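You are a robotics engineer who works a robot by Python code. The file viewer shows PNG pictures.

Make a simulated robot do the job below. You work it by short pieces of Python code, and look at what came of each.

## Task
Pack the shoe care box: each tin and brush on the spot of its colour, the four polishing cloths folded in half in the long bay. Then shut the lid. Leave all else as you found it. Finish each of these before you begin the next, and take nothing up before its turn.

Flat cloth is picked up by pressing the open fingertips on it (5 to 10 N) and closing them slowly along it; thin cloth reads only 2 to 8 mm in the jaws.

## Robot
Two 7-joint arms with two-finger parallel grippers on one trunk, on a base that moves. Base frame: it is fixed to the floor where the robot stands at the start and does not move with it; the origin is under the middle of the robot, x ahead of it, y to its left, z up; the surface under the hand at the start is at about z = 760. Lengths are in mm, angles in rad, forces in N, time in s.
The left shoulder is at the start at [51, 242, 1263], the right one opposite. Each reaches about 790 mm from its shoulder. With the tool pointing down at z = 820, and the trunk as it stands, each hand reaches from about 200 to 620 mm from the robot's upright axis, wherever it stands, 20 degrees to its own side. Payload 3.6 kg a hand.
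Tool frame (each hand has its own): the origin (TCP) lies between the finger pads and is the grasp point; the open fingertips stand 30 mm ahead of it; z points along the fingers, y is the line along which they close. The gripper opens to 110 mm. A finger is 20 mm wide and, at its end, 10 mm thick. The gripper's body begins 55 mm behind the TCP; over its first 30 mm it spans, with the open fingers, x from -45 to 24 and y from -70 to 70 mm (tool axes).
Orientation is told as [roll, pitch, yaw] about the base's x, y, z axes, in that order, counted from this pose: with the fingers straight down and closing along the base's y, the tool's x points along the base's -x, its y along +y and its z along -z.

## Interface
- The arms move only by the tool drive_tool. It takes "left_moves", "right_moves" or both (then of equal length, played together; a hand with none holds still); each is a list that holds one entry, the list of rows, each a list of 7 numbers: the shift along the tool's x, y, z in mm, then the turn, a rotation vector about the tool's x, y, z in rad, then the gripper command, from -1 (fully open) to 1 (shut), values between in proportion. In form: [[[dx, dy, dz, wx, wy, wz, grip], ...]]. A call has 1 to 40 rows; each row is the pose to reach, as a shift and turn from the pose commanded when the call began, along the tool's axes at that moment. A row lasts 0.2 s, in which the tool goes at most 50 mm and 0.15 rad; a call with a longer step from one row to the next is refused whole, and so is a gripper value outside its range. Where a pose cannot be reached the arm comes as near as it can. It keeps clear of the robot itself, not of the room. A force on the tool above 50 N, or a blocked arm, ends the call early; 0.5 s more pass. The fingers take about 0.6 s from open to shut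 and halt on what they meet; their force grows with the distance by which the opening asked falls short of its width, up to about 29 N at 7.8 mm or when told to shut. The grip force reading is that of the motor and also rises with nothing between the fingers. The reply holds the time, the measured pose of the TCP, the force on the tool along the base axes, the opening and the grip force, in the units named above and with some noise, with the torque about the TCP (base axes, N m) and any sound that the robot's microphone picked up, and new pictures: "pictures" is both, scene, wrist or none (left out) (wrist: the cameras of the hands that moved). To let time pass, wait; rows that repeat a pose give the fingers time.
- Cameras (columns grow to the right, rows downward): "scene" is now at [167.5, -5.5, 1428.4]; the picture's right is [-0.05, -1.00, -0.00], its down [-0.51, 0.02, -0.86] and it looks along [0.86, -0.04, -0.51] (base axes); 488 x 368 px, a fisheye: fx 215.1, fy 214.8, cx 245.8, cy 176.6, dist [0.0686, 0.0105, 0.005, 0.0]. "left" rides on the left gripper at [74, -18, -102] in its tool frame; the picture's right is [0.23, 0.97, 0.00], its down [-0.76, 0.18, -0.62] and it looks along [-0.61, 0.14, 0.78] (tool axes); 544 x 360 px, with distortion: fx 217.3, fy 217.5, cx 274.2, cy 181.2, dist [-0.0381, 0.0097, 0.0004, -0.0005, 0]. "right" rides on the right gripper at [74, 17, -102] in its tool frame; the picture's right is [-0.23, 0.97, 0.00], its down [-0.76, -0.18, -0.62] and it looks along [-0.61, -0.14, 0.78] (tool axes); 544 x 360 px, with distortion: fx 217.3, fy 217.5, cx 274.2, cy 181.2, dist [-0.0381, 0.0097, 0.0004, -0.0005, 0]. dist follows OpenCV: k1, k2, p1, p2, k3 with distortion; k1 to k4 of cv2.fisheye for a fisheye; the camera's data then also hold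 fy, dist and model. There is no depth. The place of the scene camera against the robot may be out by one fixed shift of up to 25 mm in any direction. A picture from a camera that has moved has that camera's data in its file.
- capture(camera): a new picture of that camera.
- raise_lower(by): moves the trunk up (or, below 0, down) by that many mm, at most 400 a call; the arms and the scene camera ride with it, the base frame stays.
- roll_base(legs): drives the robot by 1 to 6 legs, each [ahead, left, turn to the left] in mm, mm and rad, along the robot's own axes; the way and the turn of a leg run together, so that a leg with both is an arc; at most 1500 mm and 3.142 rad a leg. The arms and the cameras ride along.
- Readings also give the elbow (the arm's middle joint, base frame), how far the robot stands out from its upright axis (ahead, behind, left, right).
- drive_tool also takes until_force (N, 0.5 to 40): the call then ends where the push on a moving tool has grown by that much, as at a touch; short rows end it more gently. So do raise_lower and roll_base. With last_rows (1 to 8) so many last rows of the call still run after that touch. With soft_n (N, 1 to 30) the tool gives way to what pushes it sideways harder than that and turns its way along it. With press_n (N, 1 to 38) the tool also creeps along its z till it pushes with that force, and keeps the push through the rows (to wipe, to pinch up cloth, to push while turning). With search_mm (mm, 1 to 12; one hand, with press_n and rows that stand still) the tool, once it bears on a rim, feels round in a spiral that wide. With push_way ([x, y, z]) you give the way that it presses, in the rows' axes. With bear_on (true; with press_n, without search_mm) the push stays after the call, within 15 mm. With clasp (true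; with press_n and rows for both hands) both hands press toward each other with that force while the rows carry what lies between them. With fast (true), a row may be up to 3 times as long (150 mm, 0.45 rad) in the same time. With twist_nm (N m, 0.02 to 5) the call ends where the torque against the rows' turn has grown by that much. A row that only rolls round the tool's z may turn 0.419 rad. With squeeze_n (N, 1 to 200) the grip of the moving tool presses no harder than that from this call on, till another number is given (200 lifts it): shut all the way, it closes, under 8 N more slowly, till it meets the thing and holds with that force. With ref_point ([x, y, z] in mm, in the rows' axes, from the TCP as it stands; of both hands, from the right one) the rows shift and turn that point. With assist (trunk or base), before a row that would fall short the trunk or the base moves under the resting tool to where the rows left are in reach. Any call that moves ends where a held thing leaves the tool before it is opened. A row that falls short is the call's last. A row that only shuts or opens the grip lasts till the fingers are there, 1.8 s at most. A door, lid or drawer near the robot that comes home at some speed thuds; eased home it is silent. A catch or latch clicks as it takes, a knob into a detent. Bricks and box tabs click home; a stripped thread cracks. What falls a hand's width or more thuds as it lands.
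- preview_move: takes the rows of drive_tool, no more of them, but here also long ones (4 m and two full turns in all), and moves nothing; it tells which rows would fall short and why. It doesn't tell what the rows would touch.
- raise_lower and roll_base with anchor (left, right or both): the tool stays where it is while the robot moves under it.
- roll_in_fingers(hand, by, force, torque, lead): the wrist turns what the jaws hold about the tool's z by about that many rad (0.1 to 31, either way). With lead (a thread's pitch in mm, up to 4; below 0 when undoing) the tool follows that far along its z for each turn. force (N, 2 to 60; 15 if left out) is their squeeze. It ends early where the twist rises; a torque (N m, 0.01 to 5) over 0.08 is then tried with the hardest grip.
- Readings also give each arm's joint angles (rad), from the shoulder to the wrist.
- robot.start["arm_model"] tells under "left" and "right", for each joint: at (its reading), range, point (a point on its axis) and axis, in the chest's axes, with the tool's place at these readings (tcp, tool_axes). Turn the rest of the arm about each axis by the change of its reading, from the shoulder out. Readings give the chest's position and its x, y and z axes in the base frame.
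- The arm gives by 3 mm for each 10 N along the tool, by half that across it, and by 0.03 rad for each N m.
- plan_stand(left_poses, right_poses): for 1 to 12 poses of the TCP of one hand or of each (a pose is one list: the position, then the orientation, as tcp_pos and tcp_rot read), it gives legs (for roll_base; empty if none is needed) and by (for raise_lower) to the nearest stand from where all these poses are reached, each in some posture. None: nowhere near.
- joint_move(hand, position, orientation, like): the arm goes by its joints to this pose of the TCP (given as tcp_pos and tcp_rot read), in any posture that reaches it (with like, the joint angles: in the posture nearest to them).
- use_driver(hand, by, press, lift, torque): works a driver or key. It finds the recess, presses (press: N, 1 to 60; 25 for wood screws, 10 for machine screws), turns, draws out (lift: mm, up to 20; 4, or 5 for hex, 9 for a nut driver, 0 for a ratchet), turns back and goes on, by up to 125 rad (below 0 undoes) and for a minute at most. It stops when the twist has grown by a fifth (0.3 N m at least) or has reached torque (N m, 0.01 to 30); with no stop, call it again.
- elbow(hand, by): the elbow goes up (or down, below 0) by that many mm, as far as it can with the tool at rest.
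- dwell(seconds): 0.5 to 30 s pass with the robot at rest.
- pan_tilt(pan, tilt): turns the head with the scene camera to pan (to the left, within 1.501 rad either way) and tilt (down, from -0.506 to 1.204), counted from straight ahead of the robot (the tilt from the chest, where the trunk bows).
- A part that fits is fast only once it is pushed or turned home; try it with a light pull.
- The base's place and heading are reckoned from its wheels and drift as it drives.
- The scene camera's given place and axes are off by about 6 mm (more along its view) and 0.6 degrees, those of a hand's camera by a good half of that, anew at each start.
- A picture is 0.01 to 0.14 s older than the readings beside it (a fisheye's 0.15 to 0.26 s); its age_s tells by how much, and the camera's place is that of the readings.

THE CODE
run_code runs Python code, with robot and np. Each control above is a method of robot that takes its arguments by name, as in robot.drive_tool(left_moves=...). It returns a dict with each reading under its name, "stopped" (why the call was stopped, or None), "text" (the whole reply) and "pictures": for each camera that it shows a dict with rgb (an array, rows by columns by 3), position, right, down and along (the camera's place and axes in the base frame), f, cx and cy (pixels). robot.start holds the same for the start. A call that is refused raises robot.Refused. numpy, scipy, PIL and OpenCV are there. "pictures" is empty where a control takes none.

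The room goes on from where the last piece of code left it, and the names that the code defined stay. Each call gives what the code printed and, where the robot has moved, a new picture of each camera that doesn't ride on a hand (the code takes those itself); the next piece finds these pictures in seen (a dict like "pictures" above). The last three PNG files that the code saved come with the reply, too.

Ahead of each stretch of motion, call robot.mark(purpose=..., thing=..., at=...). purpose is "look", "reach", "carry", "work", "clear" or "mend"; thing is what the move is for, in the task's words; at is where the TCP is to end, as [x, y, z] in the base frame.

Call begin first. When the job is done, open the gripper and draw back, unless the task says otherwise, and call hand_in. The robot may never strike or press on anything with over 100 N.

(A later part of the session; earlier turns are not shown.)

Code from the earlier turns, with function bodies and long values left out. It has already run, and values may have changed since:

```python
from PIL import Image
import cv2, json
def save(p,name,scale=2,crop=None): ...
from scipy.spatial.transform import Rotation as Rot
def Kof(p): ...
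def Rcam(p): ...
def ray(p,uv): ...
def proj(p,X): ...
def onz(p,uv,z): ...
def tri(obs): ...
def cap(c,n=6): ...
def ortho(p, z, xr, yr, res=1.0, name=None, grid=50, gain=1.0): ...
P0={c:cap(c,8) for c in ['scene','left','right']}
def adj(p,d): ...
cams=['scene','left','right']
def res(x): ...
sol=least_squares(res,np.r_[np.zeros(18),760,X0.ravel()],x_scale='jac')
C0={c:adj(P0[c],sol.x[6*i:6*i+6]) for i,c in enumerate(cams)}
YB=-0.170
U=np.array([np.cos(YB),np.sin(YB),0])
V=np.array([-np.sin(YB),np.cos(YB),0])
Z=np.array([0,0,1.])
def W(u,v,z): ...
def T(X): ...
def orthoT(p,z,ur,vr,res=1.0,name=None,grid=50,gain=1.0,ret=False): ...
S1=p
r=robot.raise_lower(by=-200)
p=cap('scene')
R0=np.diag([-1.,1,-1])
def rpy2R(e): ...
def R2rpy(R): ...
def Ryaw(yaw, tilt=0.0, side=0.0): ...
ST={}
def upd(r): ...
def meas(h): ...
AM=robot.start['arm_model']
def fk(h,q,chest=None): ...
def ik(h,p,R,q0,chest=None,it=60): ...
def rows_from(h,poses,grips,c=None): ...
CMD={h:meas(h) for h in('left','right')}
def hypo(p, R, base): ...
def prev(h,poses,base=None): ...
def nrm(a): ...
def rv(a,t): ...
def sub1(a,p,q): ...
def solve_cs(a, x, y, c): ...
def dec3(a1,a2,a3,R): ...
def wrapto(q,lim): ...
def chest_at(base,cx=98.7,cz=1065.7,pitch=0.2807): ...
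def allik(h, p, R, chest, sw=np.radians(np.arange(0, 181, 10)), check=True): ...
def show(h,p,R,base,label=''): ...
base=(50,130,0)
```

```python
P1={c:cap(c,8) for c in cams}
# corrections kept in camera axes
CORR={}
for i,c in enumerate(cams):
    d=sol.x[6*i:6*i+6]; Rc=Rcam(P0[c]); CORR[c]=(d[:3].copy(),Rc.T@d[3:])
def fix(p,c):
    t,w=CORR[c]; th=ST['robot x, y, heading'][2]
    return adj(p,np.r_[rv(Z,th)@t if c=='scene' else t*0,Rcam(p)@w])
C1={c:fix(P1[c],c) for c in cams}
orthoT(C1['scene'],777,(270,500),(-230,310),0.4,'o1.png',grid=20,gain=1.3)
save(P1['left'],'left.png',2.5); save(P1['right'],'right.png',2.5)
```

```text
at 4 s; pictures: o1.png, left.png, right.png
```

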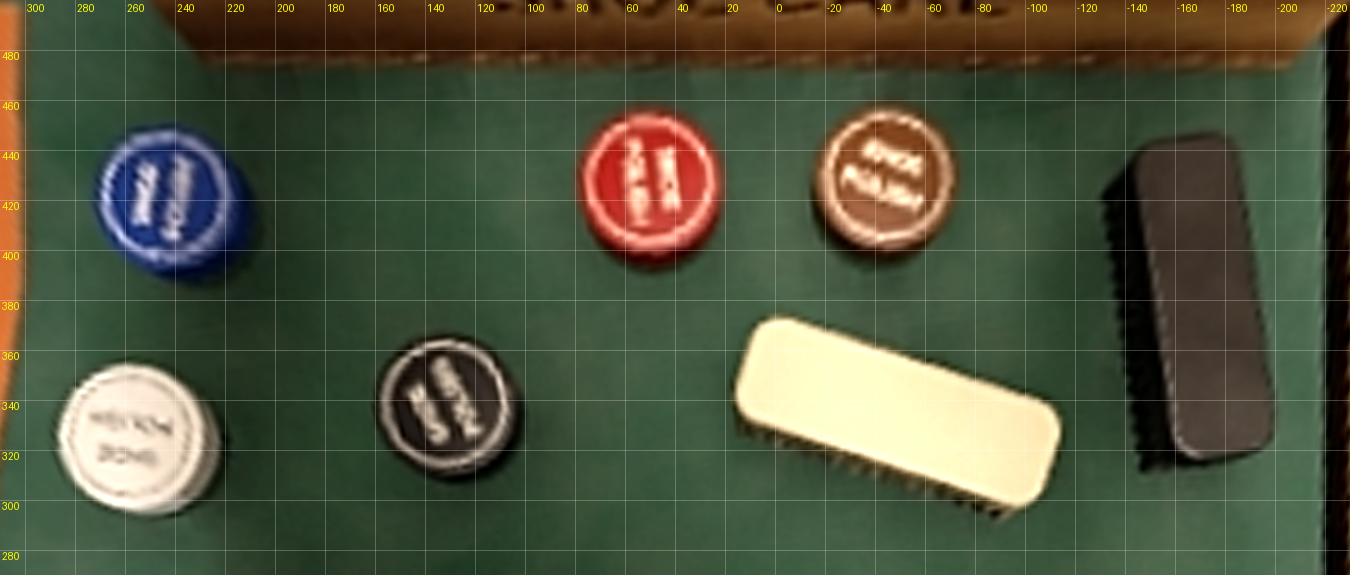

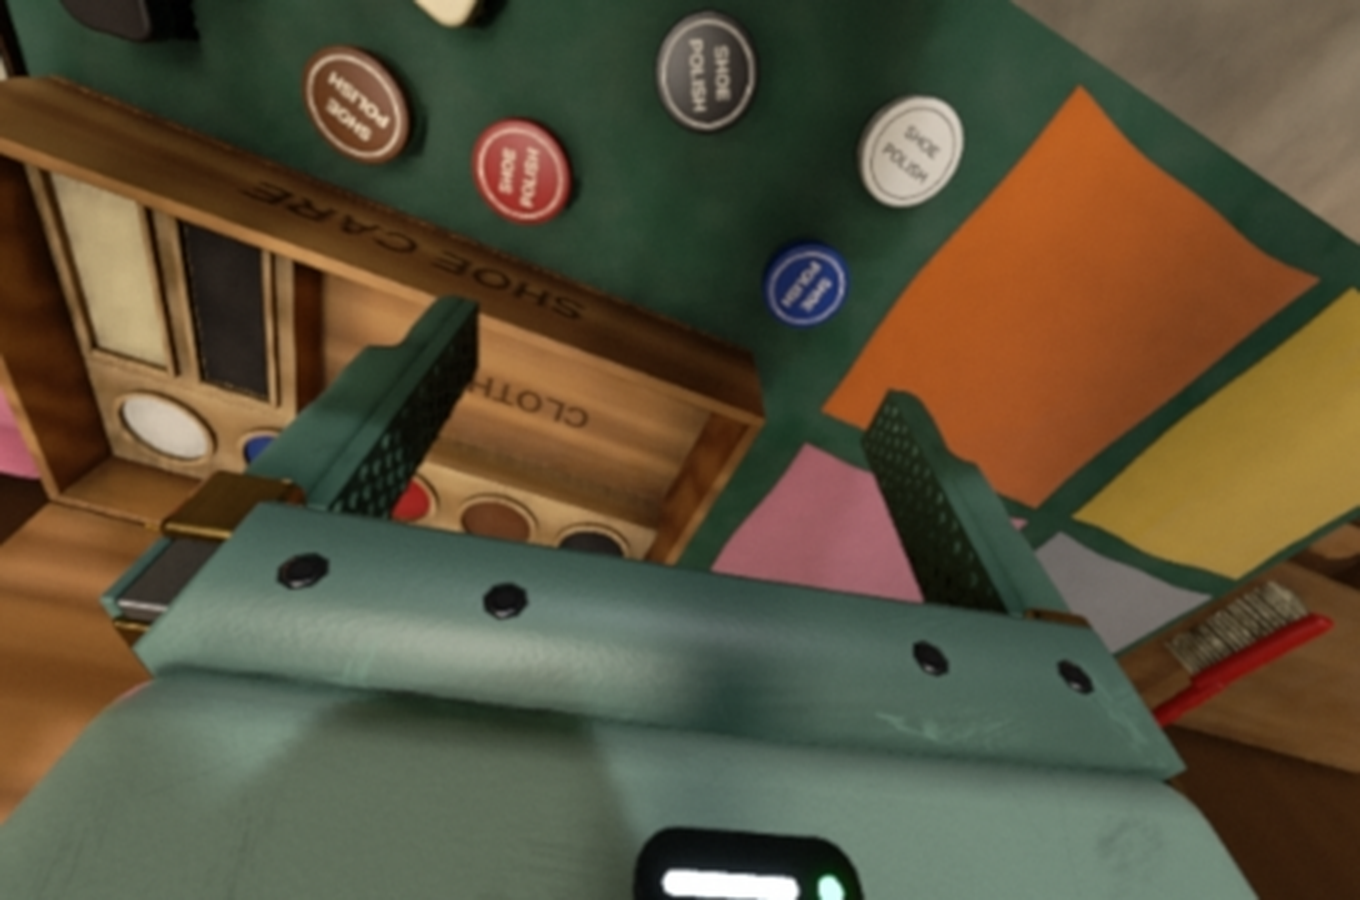

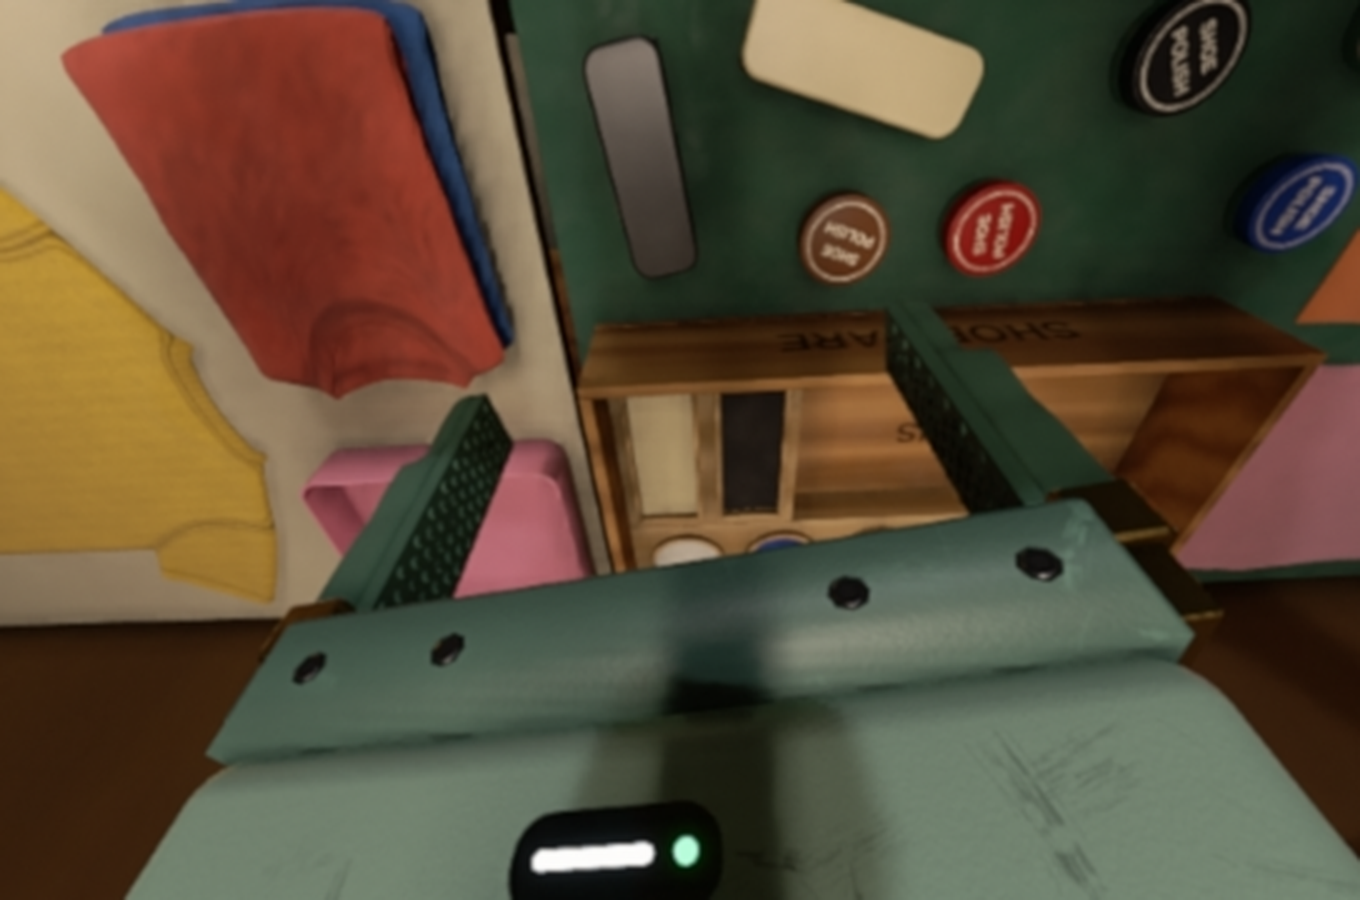

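```python
FT={'left':[(478,301),(479,358),(888,391),(862,436)],'right':[(485,395),(514,443),(886,307),(887,368)]}
FP=np.array([(10,-55,30),(-10,-55,30),(10,55,30),(-10,55,30)],float)
for h in FT:
    p,R=meas(h)
    for cam in (P1[h],C1[h]):
        uv=proj(cam,FP@R.T+p); print(h,((uv+.5)*2.5).round(1).tolist())
    print(FT[h])
    for cam in (P1[h],C1[h]):
        o=R.T@(cam['position']-p); d=ray(cam,np.array(FT[h])/2.5-.5)@R
        print((o+d*((30-o[2])/d[:,2])[:,None]).round(1).tolist())
def prev2(lp,rp,base):
    kw={}
    for h,ps in(('left',lp),('right',rp)):
        ps=[hypo(p,R,base) for p,R in ps]; kw[h+'_moves']=[rows_from(h,ps,[0]*len(ps))]
    return robot.preview_move(**kw)['text']
def Rt(yaw,tilt): return Ryaw(np.radians(yaw),np.radians(tilt))
for base in [(40,130,0),(20,130,0),(20,180,0),(0,180,0)]:
  park=(W(430,base[1]+380,960),Rt(30,0))
  for y,t in [(-30,15),(30,20),(60,20),(-90,0),(-60,10)]:
    rp=[(W(430,base[1]-150,900),Rt(y,t)),(W(380,200,860),Rt(y,t)),(W(325,255,840),Rt(y,t)),(W(325,255,795),Rt(y,t))]
    print(base,y,t,prev2([park]*4,rp,base)[:150])
```

```text
left [[482.5, 290.5], [482.3, 358.8], [883.3, 376.8], [854.1, 432.5]]
left [[480.5, 289.1], [480.5, 357.6], [881.7, 374.9], [852.6, 430.7]]
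[(478, 301), (479, 358), (888, 391), (862, 436)]
[[6.9, -56.1, 30.0], [-10.0, -55.9, 30.0], [6.0, 58.4, 30.0], [-10.7, 57.9, 30.0]]
[[6.6, -55.6, 30.0], [-10.2, -55.4, 30.0], [5.5, 59.2, 30.0], [-11.2, 58.7, 30.0]]
right [[491.9, 379.3], [520.9, 435.0], [893.3, 294.4], [893.2, 362.5]]
right [[492.9, 381.2], [521.8, 436.8], [894.1, 296.4], [894.1, 364.4]]
[(485, 395), (514, 443), (886, 307), (887, 368)]
[[5.7, -59.2, 30.0], [-12.4, -58.3, 30.0], [7.0, 53.2, 30.0], [-11.4, 53.3, 30.0]]
[[6.3, -59.2, 30.0], [-11.6, -58.3, 30.0], [7.5, 53.0, 30.0], [-10.7, 53.1, 30.0]]
(40, 130, 0) -30 15 every row is in reach
(40, 130, 0) 30 20 right hand would fall short: row 1, 2, 3, 4 (row 1: joint 4 at its end (1 is at the shoulder); short by 60.0 mm and 0.262 rad; the last pose is in rea
(40, 130, 0) 60 20 right hand would fall short: row 3, 4 (row 3: the arm would meet the robot's body; short by 68.0 mm and 0.0 rad; the last pose is in reach with the tr
(40, 130, 0) -90 0 every row is in reach
(40, 130, 0) -60 10 every row is in reach
(20, 130, 0) -30 15 every row is in reach
(20, 130, 0) 30 20 right hand would fall short: row 2, 3, 4 (row 2: the arm would meet the robot's body; short by 17.0 mm and 0.0 rad; the last pose is in reach with the
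(20, 130, 0) 60 20 right hand would fall short: row 3, 4 (row 3: the arm would meet the robot's body; short by 38.0 mm and 0.0 rad; the last pose is in reach with the tr
(20, 130, 0) -90 0 every row is in reach
(20, 130, 0) -60 10 every row is in reach
(20, 180, 0) -30 15 right hand would fall short: row 4 (row 4: the arm would meet the robot's body; short by 25.0 mm and 0.0 rad; another posture of the arm reaches the l
(20, 180, 0) 30 20 right hand would fall short: row 2, 3, 4 (row 2: the arm would meet the robot's body; short by 13.0 mm and 0.0 rad; the last pose is in reach with the
(20, 180, 0) 60 20 right hand would fall short: row 3, 4 (row 3: the arm would meet the robot's body; short by 33.0 mm and 0.0 rad; the last pose is in reach with the tr
(20, 180, 0) -90 0 every row is in reach
(20, 180, 0) -60 10 every row is in reach
(0, 180, 0) -30 15 every row is in reach
(0, 180, 0) 30 20 right hand would fall short: row 3, 4 (row 3: the arm would meet the robot's body; short by 56.0 mm and 0.0 rad; the last pose is in reach with the tr
(0, 180, 0) 60 20 right hand would fall short: row 3 (row 3: the arm would meet the robot's body; short by 5.0 mm and 0.0 rad; another posture of the arm reaches the la
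(0, 180, 0) -90 0 every row is in reach
(0, 180, 0) -60 10 every row is in reach
at 4 s; pictures: scene
```

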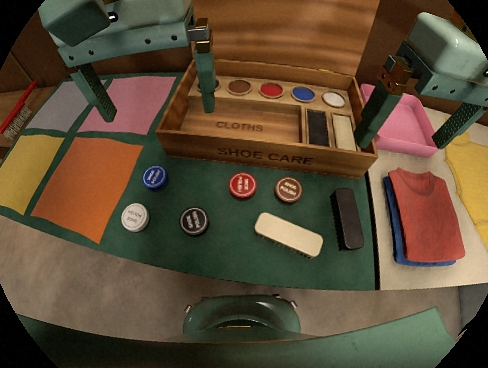

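```python
def onv(p,uv,v):
    d=ray(p,uv); t=(v-p['position']@V)/(d@V); return p['position']+d*t
def px(uv,s): return (np.array(uv,float)+.5)/s-.5
S1f=adj(S1,np.r_[CORR['scene'][0],Rcam(S1)@CORR['scene'][1]])
print('lid R top',T(onv(C0['scene'],px((889,134),6)+[190,140],-216)))
print('lid L top',T(onv(S1f,px((595,62),3),236)))
for a,b in [((402,57),(777,44)),((556,66),(861,51))]:
    X,e=tri([(C0['scene'],px(a,6)+[190,140]),(S1f,px(b,3))]); print('tab',T(X),e)
HC={'left':np.array([-0.6,-0.9,5.0]),'right':np.array([1.0,2.4,2.1])}
def fixh(p,h):
    q=fix(p,h); q['position']=q['position']+meas(h)[1]@HC[h]; return q
base=(40,130,0)
parkL=(W(430,base[1]+380,960),Rt(30,0)); parkR=(W(430,base[1]-380,960),Rt(-30,0))
for v in (-161,-75,10,95):
  for t in (15,):
    rp=[(W(430,0,900),Rt(-30,t)),(W(650,v,920),Rt(-30,t)),(W(690,v,880),Rt(-30,t)),(W(695,v+3,840),Rt(-30,t))]
    print(v,t,prev2([parkL]*4,rp,base)[:150])
lp=[(W(337,130,850),Rt(30,15)),(W(337,130,795),Rt(30,15)),(W(337,130,900),Rt(30,15)),(W(690,181,900),Rt(30,15)),(W(695,178,840),Rt(30,15))]
print(prev2(lp,[parkR]*5,base))
for nm,(u,v,y) in dict(black=(380,-170,9),cream=(335,-49,72),cream2=(335,-49,-108)).items():
    for t in (0,10):
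        rp=[(W(u,v,880),Rt(y,t)),(W(u,v,795),Rt(y,t)),(W(u,v,920),Rt(y,t)),(W(572,-140,920),Rt(0 if y>-90 else -180,t)),(W(572,-140,840),Rt(0 if y>-90 else -180,t))]
        print(nm,t,prev2([parkL]*5,rp,base)[:200])
```

```text
lid R top [ 801.93  -216.    1122.789]
lid L top [ 807.665  236.    1119.076]
tab [ 834.37    53.048 1133.12 ] [array([-0.1,  0. ]), array([0.1, 0. ])]
tab [ 831.883  -31.592 1134.598] [array([-0.3,  0. ]), array([ 0.3, -0. ])]
-161 15 every row is in reach
-75 15 every row is in reach
10 15 every row is in reach
95 15 every row is in reach
left hand would fall short: row 1, 2, 3 (row 1: the arm would meet the robot's body; short by 87.0 mm and 0.227 rad; another posture of the arm reaches the last pose; with assist the robot looks for a place from which the rows are in reach)
black 0 right hand would fall short: row 1, 2, 3 (row 1: joint 4 at its end (1 is at the shoulder); short by 76.0 mm and 0.07 rad; another posture of the arm reaches the last pose; with assist the robot looks
black 10 right hand would fall short: row 1, 2, 3 (row 1: joint 4 at its end (1 is at the shoulder); short by 109.0 mm and 0.14 rad; another posture of the arm reaches the last pose; with assist the robot look
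cream 0 right hand would fall short: row 1, 2, 3, 4 (row 1: joint 4 at its end (1 is at the shoulder); short by 101.0 mm and 0.768 rad; another posture of the arm reaches the last pose; with assist the robot 
cream 10 right hand would fall short: row 1, 2, 3, 4 (row 1: joint 4 at its end (1 is at the shoulder); short by 114.0 mm and 0.873 rad; another posture of the arm reaches the last pose; with assist the robot 
cream2 0 right hand would fall short: row 1, 2, 3, 4, 5 (row 1: joint 4 at its end (1 is at the shoulder); short by 101.0 mm and 1.152 rad; another posture of the arm reaches the last pose; with assist the rob
cream2 10 right hand would fall short: row 1, 2, 3, 4, 5 (row 1: joint 4 at its end (1 is at the shoulder); short by 103.0 mm and 1.204 rad; another posture of the arm reaches the last pose; with assist the rob
at 4 s; pictures: scene
```

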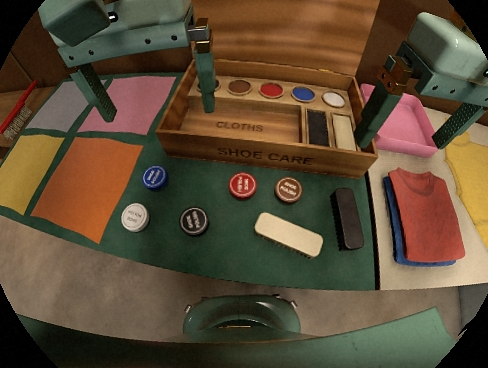

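```python
base=(0,70,0)
parkL=(W(430,base[1]+380,960),Rt(30,0)); parkR=(W(430,base[1]-380,960),Rt(-30,0))
TIN=dict(red=(426,49),brown=(427,-45),black=(337,131),blue=(419,242),white=(325,256))
SPOT=dict(black=(701,181),brown=(701,95.5),red=(701,10),blue=(701,-75.5),white=(701,-161))
def tp(u,v,z,R,a=26): return (W(u,v,z)-a*R[:,2],R)
for nm,h,y0,y1 in [('red','right',-30,-30),('blue','right',-30,-30),('white','right',-30,-30),('brown','left',30,30),('brown','right',-30,-30),('black','left',30,30),('black','left',60,30)]:
    t=18; a,b=Rt(y0,t),Rt(y1,t); u,v=TIN[nm]; su,sv=SPOT[nm]
    ps=[tp(430,v*.5,930,a),tp(u,v,840,a),tp(u,v,771,a),tp(u+10,v,880,a),tp(su-30,sv,880,b),tp(su,sv,816,b)]
    print(nm,h,(prev2(ps,[parkR]*6,base) if h=='left' else prev2([parkL]*6,ps,base))[:170])
for nm,(u,v,y,y1,sv) in dict(black=(380,-170,9,0,-105),cream2=(335,-49,-108,-180,-171),cream3=(335,-49,-108,0,-171)).items():
    for t in (0,10):
        rp=[(W(u+30,v,900),Rt(y,t)),(W(u,v,840),Rt(y,t)),(W(u,v,800),Rt(y,t)),(W(u+30,v,920),Rt(y,t)),(W(572,sv,920),Rt(y1,t)),(W(572,sv,845),Rt(y1,t))]
        print(nm,t,prev2([parkL]*6,rp,base)[:200])
```

```text
red right every row is in reach
blue right right hand would fall short: row 2, 3, 4 (row 2: joint 2 at its end (1 is at the shoulder); short by 9.0 mm and 0.0 rad; another posture of the arm reaches the last pose;
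white right right hand would fall short: row 2, 3, 4 (row 2: joint 2 at its end (1 is at the shoulder); short by 52.0 mm and 0.0 rad; another posture of the arm reaches the last pose
brown left every row is in reach
brown right right hand would fall short: row 6 (row 6: joint 2 at its end (1 is at the shoulder); short by 4.0 mm and 0.0 rad; the last pose is in reach with the trunk moved by -150.
black left left hand would fall short: row 2, 3, 4 (row 2: the arm would meet the robot's body; short by 21.0 mm and 0.0 rad; another posture of the arm reaches the last pose; with 
black left every row is in reach
black 0 every row is in reach
black 10 right hand would fall short: row 2, 3 (row 2: joint 4 at its end (1 is at the shoulder); short by 27.0 mm and 0.0 rad; another posture of the arm reaches the last pose; with assist the robot looks for
cream2 0 right hand would fall short: row 5, 6 (row 5: joint 7 at its end (1 is at the shoulder); short by 120.0 mm and 2.531 rad; another posture of the arm reaches the last pose; with assist the robot looks 
cream2 10 right hand would fall short: row 5, 6 (row 5: joint 7 at its end (1 is at the shoulder); short by 119.0 mm and 2.513 rad; another posture of the arm reaches the last pose; with assist the robot looks 
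cream3 0 every row is in reach
cream3 10 every row is in reach
at 4 s; pictures: scene
```

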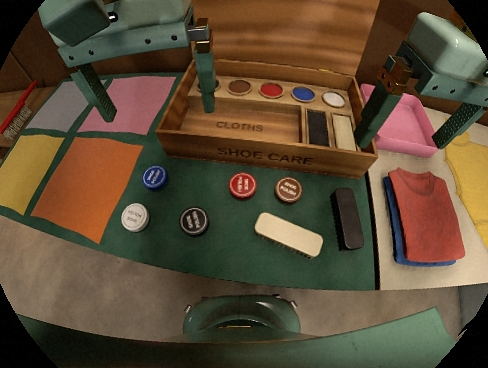

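```python
def short(s): return 'ok' if s.startswith('every') else s[s.find('short:')+7:][:75]
for base in [(0,110,0),(-10,125,0),(0,130,0),(-15,140,0)]:
    print(base)
    parkL=(W(430,base[1]+380,960),Rt(30,0)); parkR=(W(430,base[1]-380,960),Rt(-30,0))
    for nm,h,y0,y1 in [('red','right',-30,-30),('blue','right',-10,-30),('white','right',-30,-30),('white','right',-5,-30),('brown','right',-30,-30),('black','left',60,30)]:
        t=18; a,b=Rt(y0,t),Rt(y1,t); u,v=TIN[nm]; su,sv=SPOT[nm]
        ps=[tp(430,v*.5,930,a),tp(u,v,840,a),tp(u,v,771,a),tp(u+10,v,880,a),tp(su-30,sv,880,b),tp(su,sv,816,b)]
        print('  ',nm,h,y0,short(prev2(ps,[parkR]*6,base) if h=='left' else prev2([parkL]*6,ps,base)))
    for nm,(u,v,y,y1,sv) in dict(black=(380,-170,9,0,-105),cream3=(335,-49,-108,0,-171)).items():
        for t in (0,10):
            rp=[(W(u+50,v,900),Rt(y,t)),(W(u,v,840),Rt(y,t)),(W(u,v,800),Rt(y,t)),(W(u+60,v,920),Rt(y,t)),(W(572,sv,920),Rt(y1,t)),(W(572,sv,845),Rt(y1,t))]
            print('  ',nm,t,short(prev2([parkL]*6,rp,base)))
```

```text
(0, 110, 0)
   red right -30 ok
   blue right -10 ok
   white right -30 row 2, 3, 4 (row 2: joint 2 at its end (1 is at the shoulder); short by 9.0
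   white right -5 ok
   brown right -30 ok
   black left 60 ok
   black 0 ok
   black 10 row 2 (row 2: joint 4 at its end (1 is at the shoulder); short by 11.0 mm a
   cream3 0 row 2 (row 2: joint 4 at its end (1 is at the shoulder); short by 15.0 mm a
   cream3 10 ok
(-10, 125, 0)
   red right -30 ok
   blue right -10 ok
   white right -30 ok
   white right -5 ok
   brown right -30 ok
   black left 60 ok
   black 0 ok
   black 10 ok
   cream3 0 row 2 (row 2: joint 4 at its end (1 is at the shoulder); short by 6.0 mm an
   cream3 10 ok
(0, 130, 0)
   red right -30 ok
   blue right -10 ok
   white right -30 ok
   white right -5 ok
   brown right -30 ok
   black left 60 ok
   black 0 ok
   black 10 ok
   cream3 0 row 2, 3 (row 2: joint 4 at its end (1 is at the shoulder); short by 26.0 m
   cream3 10 ok
(-15, 140, 0)
   red right -30 ok
   blue right -10 ok
   white right -30 ok
   white right -5 ok
   brown right -30 ok
   black left 60 ok
   black 0 ok
   black 10 ok
   cream3 0 row 2 (row 2: joint 4 at its end (1 is at the shoulder); short by 4.0 mm an
   cream3 10 ok
at 4 s; pictures: scene
```

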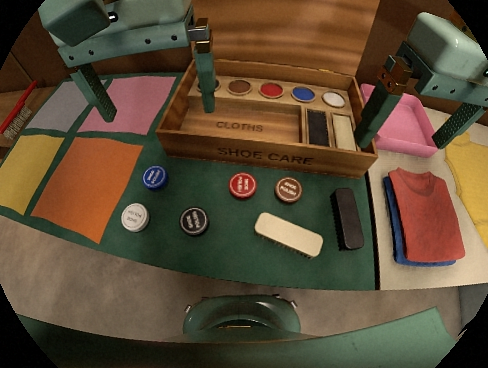

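```python
def leg_to(u,v,hd):
    x,y,th=ST['robot x, y, heading']; d=rv(Z,-th)@(W(u,v,0)-[x,y,0]); a=hd+YB-th
    if abs(a)<1e-4: return [float(d[0]),float(d[1]),0.0]
    M=np.array([[np.sin(a)/a,-(1-np.cos(a))/a],[(1-np.cos(a))/a,np.sin(a)/a]])
    l=np.linalg.solve(M,d[:2]); return [float(l[0]),float(l[1]),float(a)]
def brief(r,hs=('left','right')):
    print('t',r['t'],'stopped:',r['stopped'],'base',r['robot x, y, heading'],'chest',r['chest position'])
    for h in hs:
        p,R=meas(h); e=R2rpy(R)
        print(' ',h,'T',T(p).round(1),'rpy',np.degrees(e-[0,0,YB]).round(1),'F',r[h+'_wrist_force'],'gap',r[h+'_finger_gap'],'gf',r[h+'_grip_force'],'q',np.round(r[h+'_joint angles'],2),'elb',T(r[h+'_elbow']).round())
    ex=[k for k in r if k not in robot.start and k!='pictures']
    for k in ex: print('  ',k,r[k])
l=leg_to(-5,125,0); print(l)
robot.mark(purpose='reach',thing='tins',at=list(W(402,199,1030)))
r=upd(robot.roll_base(legs=[l])); brief(r)
CMD={h:meas(h) for h in('left','right')}
P2={c:cap(c,8) for c in cams}
C2={'scene':fix(P2['scene'],'scene'),'left':fixh(P2['left'],'left'),'right':fixh(P2['right'],'right')}
for i,c in enumerate(cams): orthoT(C2[c],777,(270,500),(-230,310),0.4,f'o{i+1}.png',grid=20,gain=1.3)
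```

```text
[4.388938863705238, 125.62036753526249, -0.17]
t 5.9 stopped: None base [15.0, 120.2, -0.166] chest [113.5, 109.7, 1065.5]
  left T [ 401.2  201.6 1029.6] rpy [-0.5 -0.1  0.5] F [0.1, 0.4, -0.3] gap 110.0 gf 0.1 q [ 2.33  0.49 -1.54  2.02 -1.72  1.96 -2.22] elb [ 369.  489. 1194.]
  right T [ 350.2  -80.1 1027.2] rpy [ 0.2 -0.3  0.1] F [0.4, 0.0, -0.1] gap 110.0 gf 0.0 q [ 2.23  0.97 -1.34  2.35 -1.83  2.23 -2.47] elb [ 295. -355. 1141.]
at 6 s; pictures: scene, o1.png, o2.png, o3.png
```

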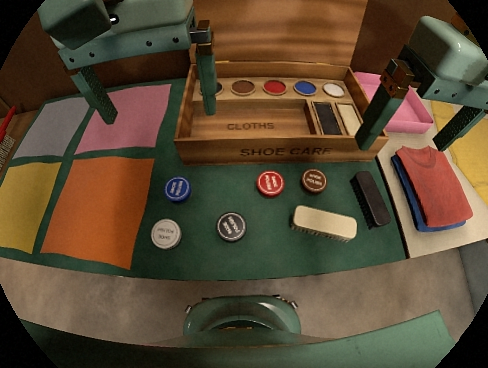

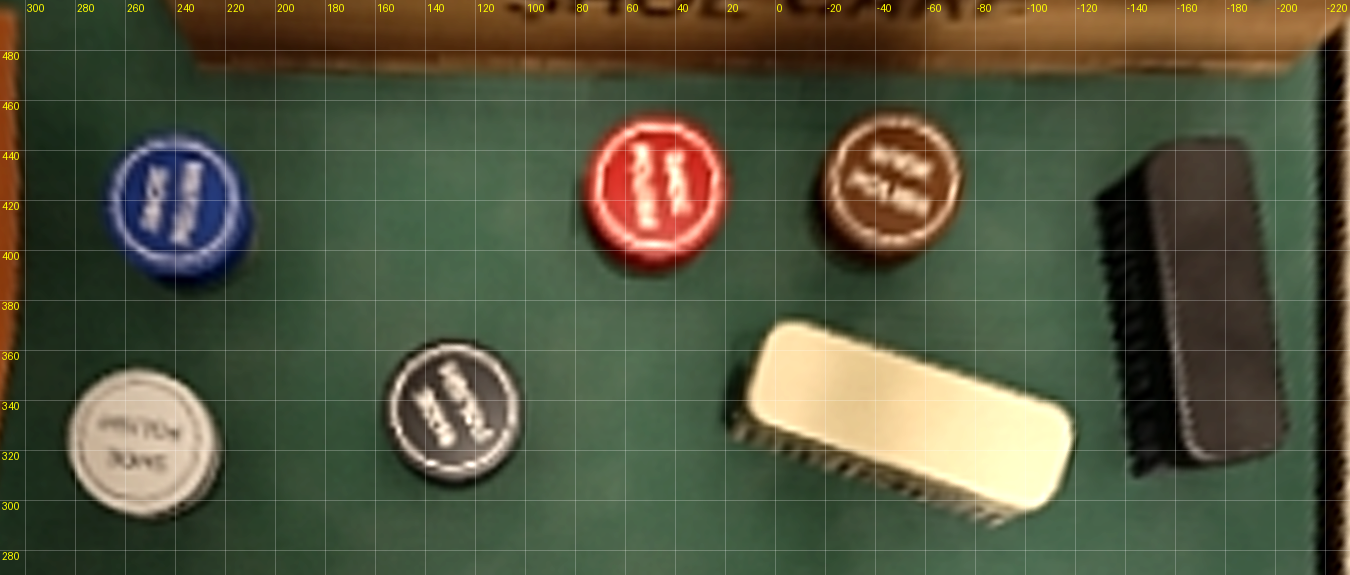

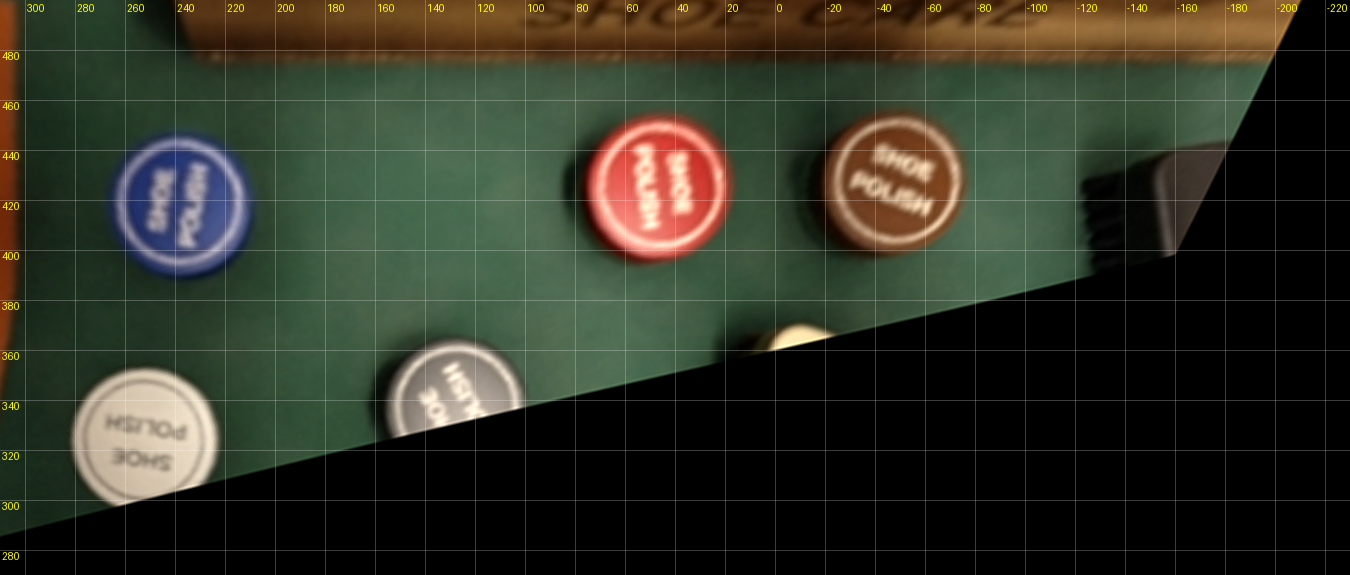

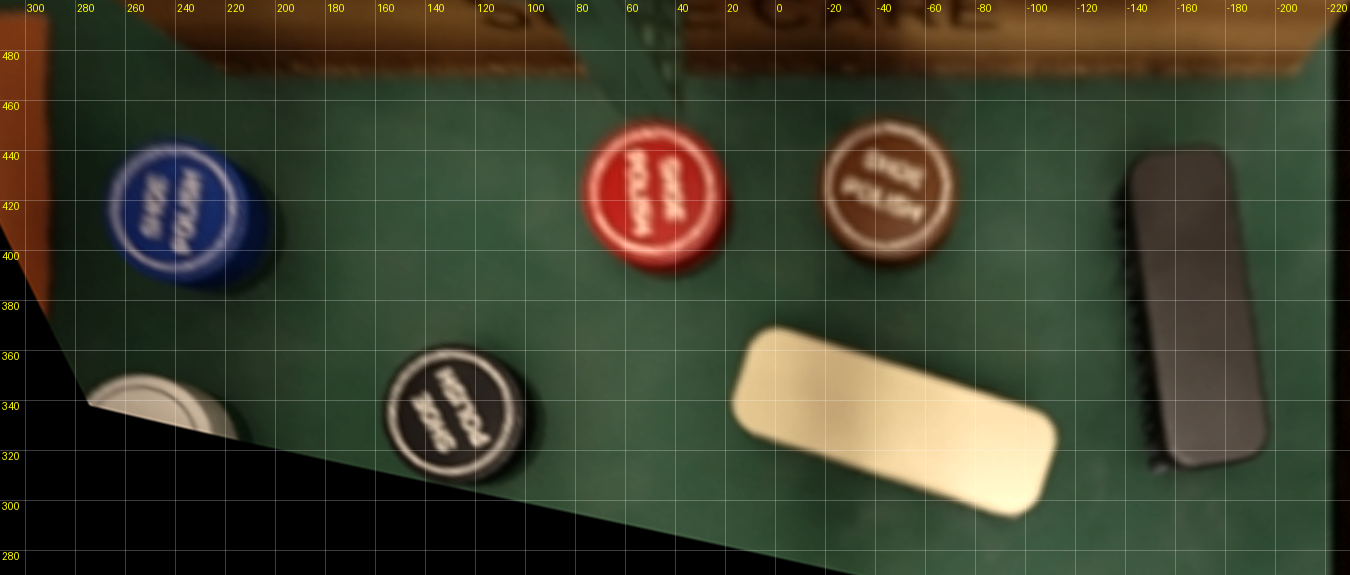

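```python
def G(gap): return float(np.clip(1-2*gap/110,-1,1))
GR={'left':-1.0,'right':-1.0}
def dense(h,wps,blend=35.):
    # wps: (p,R,grip or None[,blend]); returns samples of [p(3), rotvec*300 (3), grip] and the waypoint parameter
    p0,Rc=CMD[h]; K=[np.r_[p0,0,0,0,GR[h]]]; bl=[0]
    for w in wps:
        r_=Rot.from_matrix(Rc.T@w[1]).as_rotvec(); a=np.linalg.norm(r_)
        if a>1e-6:
            alt=r_*(a-2*np.pi)/a
            if np.linalg.norm(alt*300-K[-1][3:6])<np.linalg.norm(r_*300-K[-1][3:6]): r_=alt
        K.append(np.r_[w[0],r_*300,K[-1][6] if len(w)<3 or w[2] is None else w[2]]); bl.append(w[3] if len(w)>3 else blend)
    K=np.array([np.r_[k,i] for i,k in enumerate(K)]); n=len(K)
    L=[max(np.linalg.norm((K[i+1]-K[i])[:3]),np.linalg.norm((K[i+1]-K[i])[3:6]),1e-6) for i in range(n-1)]
    out=[K[0]]; s=np.linspace(0,1,41)[1:,None]
    for i in range(1,n):
        if i<n-1:
            a=K[i]+(K[i-1]-K[i])*min(bl[i]/L[i-1],.5); b=K[i]+(K[i+1]-K[i])*min(bl[i]/L[i],.5)
            out+=list(out[-1]*(1-s)+a*s); out+=list(a*(1-s)**2+2*K[i]*s*(1-s)+b*s*s)
        else: out+=list(out[-1]*(1-s)+K[i]*s)
    return np.array(out)
def timing(ds,vmax,acc,vend=0.):
    v=np.full(len(ds)+1,float(vmax)); v[0]=0; v[-1]=vend
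    for i in range(len(ds)): v[i+1]=min(v[i+1],np.sqrt(v[i]**2+2*acc*ds[i]))
    for i in range(len(ds)-1,-1,-1): v[i]=min(v[i],np.sqrt(v[i+1]**2+2*acc*ds[i]))
    return np.r_[0,np.cumsum(ds/np.maximum((v[1:]+v[:-1])/2,1e-6))]
def dsof(D):
    d=np.diff(D,axis=0); return np.maximum(np.maximum(np.linalg.norm(d[:,:3],axis=1),np.linalg.norm(d[:,3:6],axis=1)*1.08),1e-6)
def plan(wp,vmax=44.,acc=22.,sync=False,blend=35.):
    Ds={h:dense(h,w,blend) for h,w in wp.items()}
    if sync:
        ds=np.max([dsof(D) for D in Ds.values()],0); ts={h:timing(ds,vmax,acc) for h in Ds}
    else: ts={h:timing(dsof(D),vmax,acc) for h,D in Ds.items()}
    n=max(1,int(np.ceil(max(t[-1] for t in ts.values())))); rows={}
    for h,D in Ds.items():
        t=ts[h]; tt=np.arange(1,n+1)/n*t[-1]; S=np.array([np.interp(tt,t,D[:,j]) for j in range(7)]).T
        p0,Rc=CMD[h]; rows[h]=[list(map(float,np.r_[Rc.T@(s[:3]-p0),s[3:6]/300,np.clip(s[6],-1,1)])) for s in S]
    return rows
def send(rows,check=True,quiet=False,**kw):
    a={h+'_moves':[r_] for h,r_ in rows.items()}
    if check:
        t=robot.preview_move(**a)['text']
        if not t.startswith('every'): print('NOT MOVED:',t); raise RuntimeError('short')
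    kw.setdefault('pictures','none')
    r=upd(robot.drive_tool(**a,**kw))
    for h,rw in rows.items():
        p0,Rc=CMD[h]; l=np.array(rw[-1]); new=(p0+Rc@l[:3],Rc@Rot.from_rotvec(l[3:6]).as_matrix()); GR[h]=l[6]
        m=meas(h); ep=m[0]-new[0]; er=Rot.from_matrix(m[1]@new[1].T).as_rotvec()
        if r['stopped'] or 'press_n' in kw: CMD[h]=m
        else: CMD[h]=new
        if not quiet: print(h,len(rw),'rows; off',T(ep).round(1),er.round(3))
    if not quiet: brief(r,list(rows))
    return r
def go(wp,vmax=44.,acc=22.,sync=False,blend=35.,tail=None,**kw):
    rows=plan(wp,vmax,acc,sync,blend)
    if tail:
        for h in rows:
            tl=tail[h] if isinstance(tail,dict) else tail
            l=rows[h][-1]; rows[h]+=[l[:6]+[l[6] if g is None else g] for g in tl]
    return send(rows,**kw)
def hcam(h,n=5): return fixh(cap(h,n),h)
def ringfit(p,z,c,r0=25.,sign=1,rng=10):
    g=cv2.cvtColor(p['rgb'],cv2.COLOR_RGB2GRAY).astype(np.float32); a=np.linspace(0,2*np.pi,90,endpoint=False)
    def samp(u,v,r):
        uv=proj(p,(u+r*np.cos(a))[:,None]*U+(v+r*np.sin(a))[:,None]*V+z*Z).astype(np.float32)
        return cv2.remap(g,uv[:,:1].copy(),uv[:,1:].copy(),cv2.INTER_LINEAR).ravel()
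    def sc(x):
        m=samp(*x); return -np.mean(np.clip(np.minimum(sign*(m-samp(x[0],x[1],x[2]-2.2)),sign*(m-samp(x[0],x[1],x[2]+2.2))),-10,60))
    best=min(((sc((c[0]+i,c[1]+j,r0)),c[0]+i,c[1]+j) for i in np.arange(-rng,rng+.1,1) for j in np.arange(-rng,rng+.1,1)))
    from scipy.optimize import minimize
    x0=np.array([best[1],best[2],r0]); s=minimize(sc,x0,method='Nelder-Mead',options=dict(initial_simplex=np.vstack([x0,x0+np.eye(3)*.6]),xatol=.03,fatol=.01))
    return s.x.round(2),round(-s.fun,1)
TIN=dict(red=(424.5,48),brown=(426,-46),black=(336,128.5),blue=(418,239.5),white=(324,253))
for c in cams: print(c,{n:ringfit(C2[c],779,TIN[n],sign=-1 if n=='white' else 1,rng=5)[0] for n in ('red','brown','blue')})
Ra=Rt(60,18); u,v=TIN['black']
tgt=tp(u,v,771+45,Ra)
robot.mark(purpose='reach',thing='black tin',at=list(tp(u,v,771,Ra)[0]))
r=go({'left':[(W(375,150,900),Rt(50,15),G(78)),tgt+(G(78),)]})
p=hcam('left'); save(p,'left.png',2)
for z in (777,779,781): print(z,ringfit(p,z,TIN['black']))
```

```text
scene {'red': array([424.86,  47.52,  23.61]), 'brown': array([426.86, -46.85,  23.63]), 'blue': array([418.6 , 239.64,  23.49])}
left {'red': array([425.07,  46.79,  23.47]), 'brown': array([427.07, -47.27,  23.47]), 'blue': array([418.61, 237.79,  23.41])}
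right {'red': array([422.47,  48.58,  23.31]), 'brown': array([424.47, -44.94,  23.36]), 'blue': array([415.81, 238.92,  23.37])}
left 11 rows; off [ 0.  -0.6  0.3] [ 0.001 -0.001  0.001]
t 8.6 stopped: None base [14.9, 119.8, -0.166] chest [113.0, 108.7, 1065.6]
  left T [332.  120.9 841. ] rpy [  0.  -18.1  60. ] F [0.0, 0.3, -0.1] gap 79.0 gf 0.1 q [ 2.   -0.05 -1.79  2.08 -2.2   1.97 -0.63] elb [ 419.  324. 1099.]
   left joints allow a turn about the tool's z of [0.698, -4.014]
777 (array([339.56, 138.34,  24.27]), np.float64(39.2))
779 (array([338.95, 136.68,  23.92]), np.float64(39.4))
781 (array([338.33, 135.03,  23.55]), np.float64(39.6))
at 9 s; pictures: scene, left.png
```

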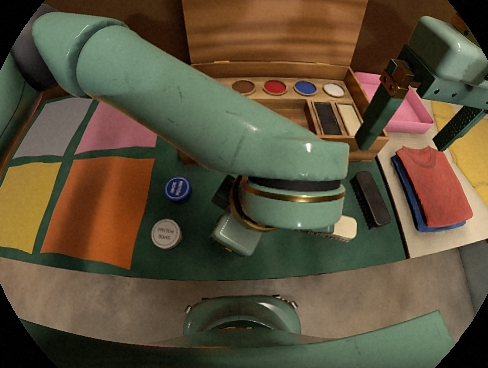

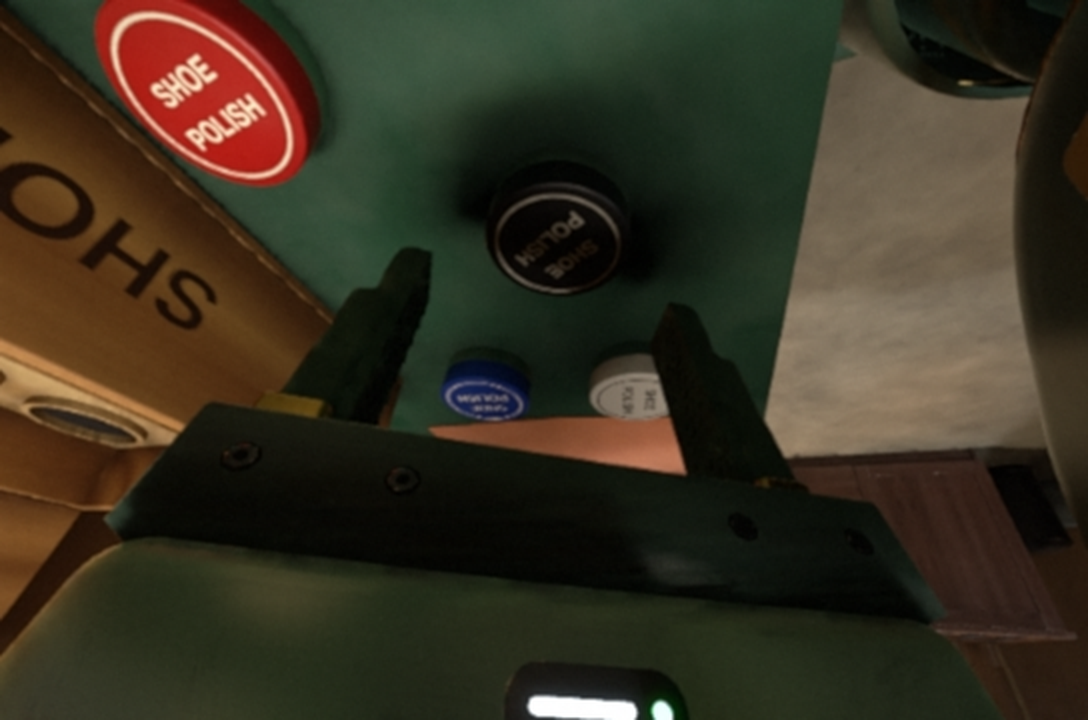

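```python
for z in (779,781,783,785):
    print(z,[ringfit(p,z,TIN[n],r0=23.5,rng=12)[0] for n in ('black','red','blue')])
print([ringfit(C2['scene'],779,TIN[n],r0=23.5,rng=5)[0] for n in ('black','red','blue')])
print([ringfit(C2['right'],779,TIN[n],r0=23.5,rng=5)[0] for n in ('black','red','blue')])
save(p,'left.png',4,(170,60,410,230))
pm,Rm=meas('left')
print((proj(p,np.array([(9,-39.5,30),(-9,-39.5,30),(9,39.5,30),(-9,39.5,30)])@Rm.T+pm)-[170,60]+.5)*4)
im=Image.open('left.png'); Image.fromarray((255*(np.array(im)/255.)**.55).astype(np.uint8)).save('left.png')
```

```text
779 [array([338.94, 136.68,  23.92]), array([428.5,  55. ,  23.5]), array([421.51, 248.65,  23.75])]
781 [array([338.35, 134.99,  23.54]), array([426.5,  54. ,  23.5]), array([419.62, 245.28,  23.4 ])]
783 [array([337.74, 133.38,  23.17]), array([424.61,  54.04,  22.83]), array([417.75, 241.93,  23.01])]
785 [array([337.08, 131.68,  22.85]), array([422.55,  53.17,  22.76]), array([415.88, 238.54,  22.68])]
[array([336.21, 128.69,  23.61]), array([424.87,  47.56,  23.6 ]), array([418.58, 239.59,  23.44])]
[array([334.73, 128.75,  23.34]), array([422.45,  48.54,  23.31]), array([415.84, 238.89,  23.36])]
[[188.479 257.651]
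 [181.103 356.199]
 [663.231 358.228]
 [623.885 442.818]]
at 9 s; pictures: left.png
```

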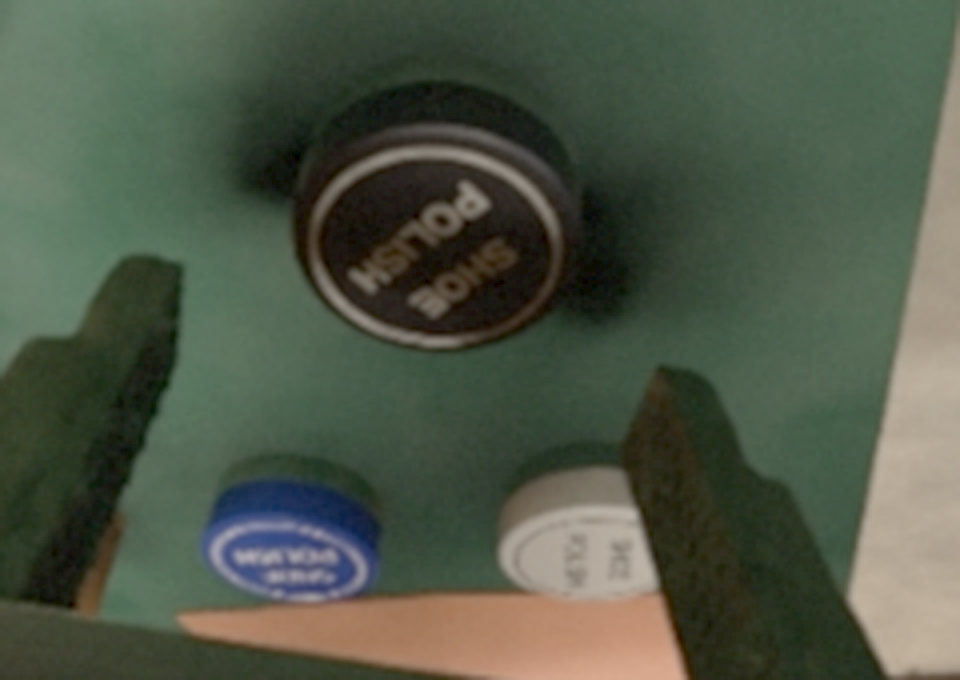

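```python
def oncyl(p,uv,c,r):
    d=T(ray(p,uv)); o=T(p['position']); a=d[:2]@d[:2]; b=2*(o[:2]-c)@d[:2]; cc=(o[:2]-c)@(o[:2]-c)-r*r
    t=(-b-np.sqrt(b*b-4*a*cc))/(2*a); return o+d*t
print(oncyl(p,px((445,82),4)+[170,60],np.array([338.3,135.]),27.5), T(onz(p,px((445,124),4)+[170,60],781)))
u,v=338.3,135.0
r=go({'left':[tp(u,v,795,Ra)+(G(76),),tp(u,v,774,Ra)+(G(72),)]},vmax=25,acc=14,tail=[G(60),G(48),G(48)])
p=hcam('left',3); save(p,'left.png',2); print(ringfit(p,781,(u,v),r0=23.5))
```

```text
[329.431 108.969 766.309] [328.326 107.854 781.   ]
left 7 rows; off [-0.6 -0.3  0.5] [ 0.004  0.002 -0.002]
t 11.7 stopped: None base [14.9, 119.8, -0.166] chest [113.2, 108.6, 1065.3]
  left T [333.7 127.7 799.2] rpy [  0.2 -18.1  59.8] F [-0.1, 0.0, 0.4] gap 54.6 gf 22.8 q [ 1.91 -0.05 -1.88  2.06 -2.28  1.92 -0.6 ] elb [ 422.  325. 1070.]
   left_mean force [0.02, 0.22, 0.59]
   right_mean force [0.16, -0.02, -0.19]
   left joints allow a turn about the tool's z of [0.873, -4.014]
(array([338.85, 137.12,  23.79]), np.float64(20.3))
at 12 s; pictures: scene, left.png
```

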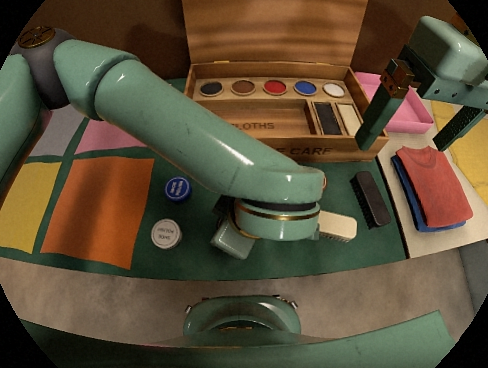

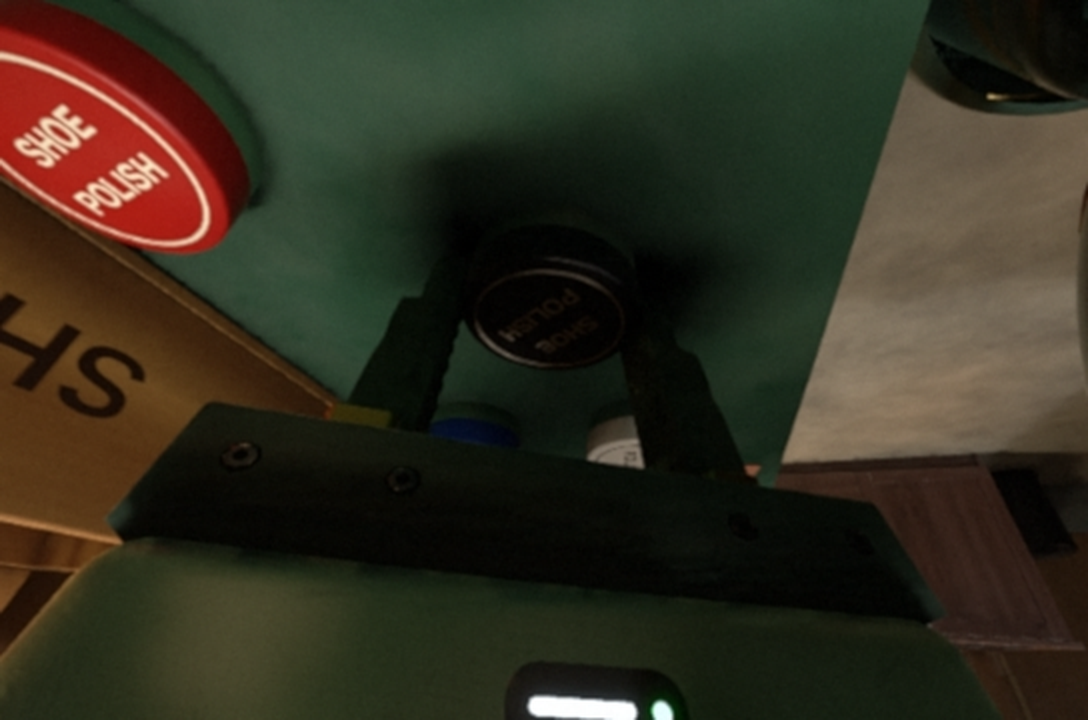

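```python
def held(h,p,z,c,sign=1):
    x,s=ringfit(p,z,c,r0=23.4,sign=sign,rng=5); pm,Rm=meas(h); return Rm.T@(W(x[0],x[1],z)-pm),x
def tph(u,v,z,R,o): return (W(u,v,z)-R@o,R)
oT,x=held('left',p,782.5,(u,v)); print(oT,x)
Rb=Rt(30,18); su,sv=SPOT['black']
robot.mark(purpose='carry',thing='black tin',at=list(tph(su,sv,822,Rb,oT)[0]))
r=go({'left':[tph(u+8,v,850,Ra,oT),tph(430,145,900,Rt(52,18),oT),tph(560,165,900,Rt(38,18),oT),tph(su-3,sv,872,Rb,oT)]})
p=hcam('left'); save(p,'left.png',2)
orthoT(p,805,(620,780),(60,250),0.2,'o1.png',grid=10,gain=1.5)
```

```text
[-3.256 -0.093 18.634] [338.19 135.37  23.36]
left 12 rows; off [-0.5 -0.1  0.9] [ 0.001 -0.004  0.   ]
t 14.7 stopped: None base [14.9, 119.8, -0.166] chest [113.1, 108.7, 1065.8]
  left T [689.8 176.5 889.6] rpy [  0.  -18.2  30. ] F [0.1, 0.4, -0.8] gap 54.6 gf 23.3 q [ 2.03 -0.02 -1.94  0.85 -1.99  1.61 -2.23] elb [ 420.  335. 1104.]
   left joints allow a turn about the tool's z of [0.698, -5.411]
at 15 s; pictures: scene, left.png, o1.png
```

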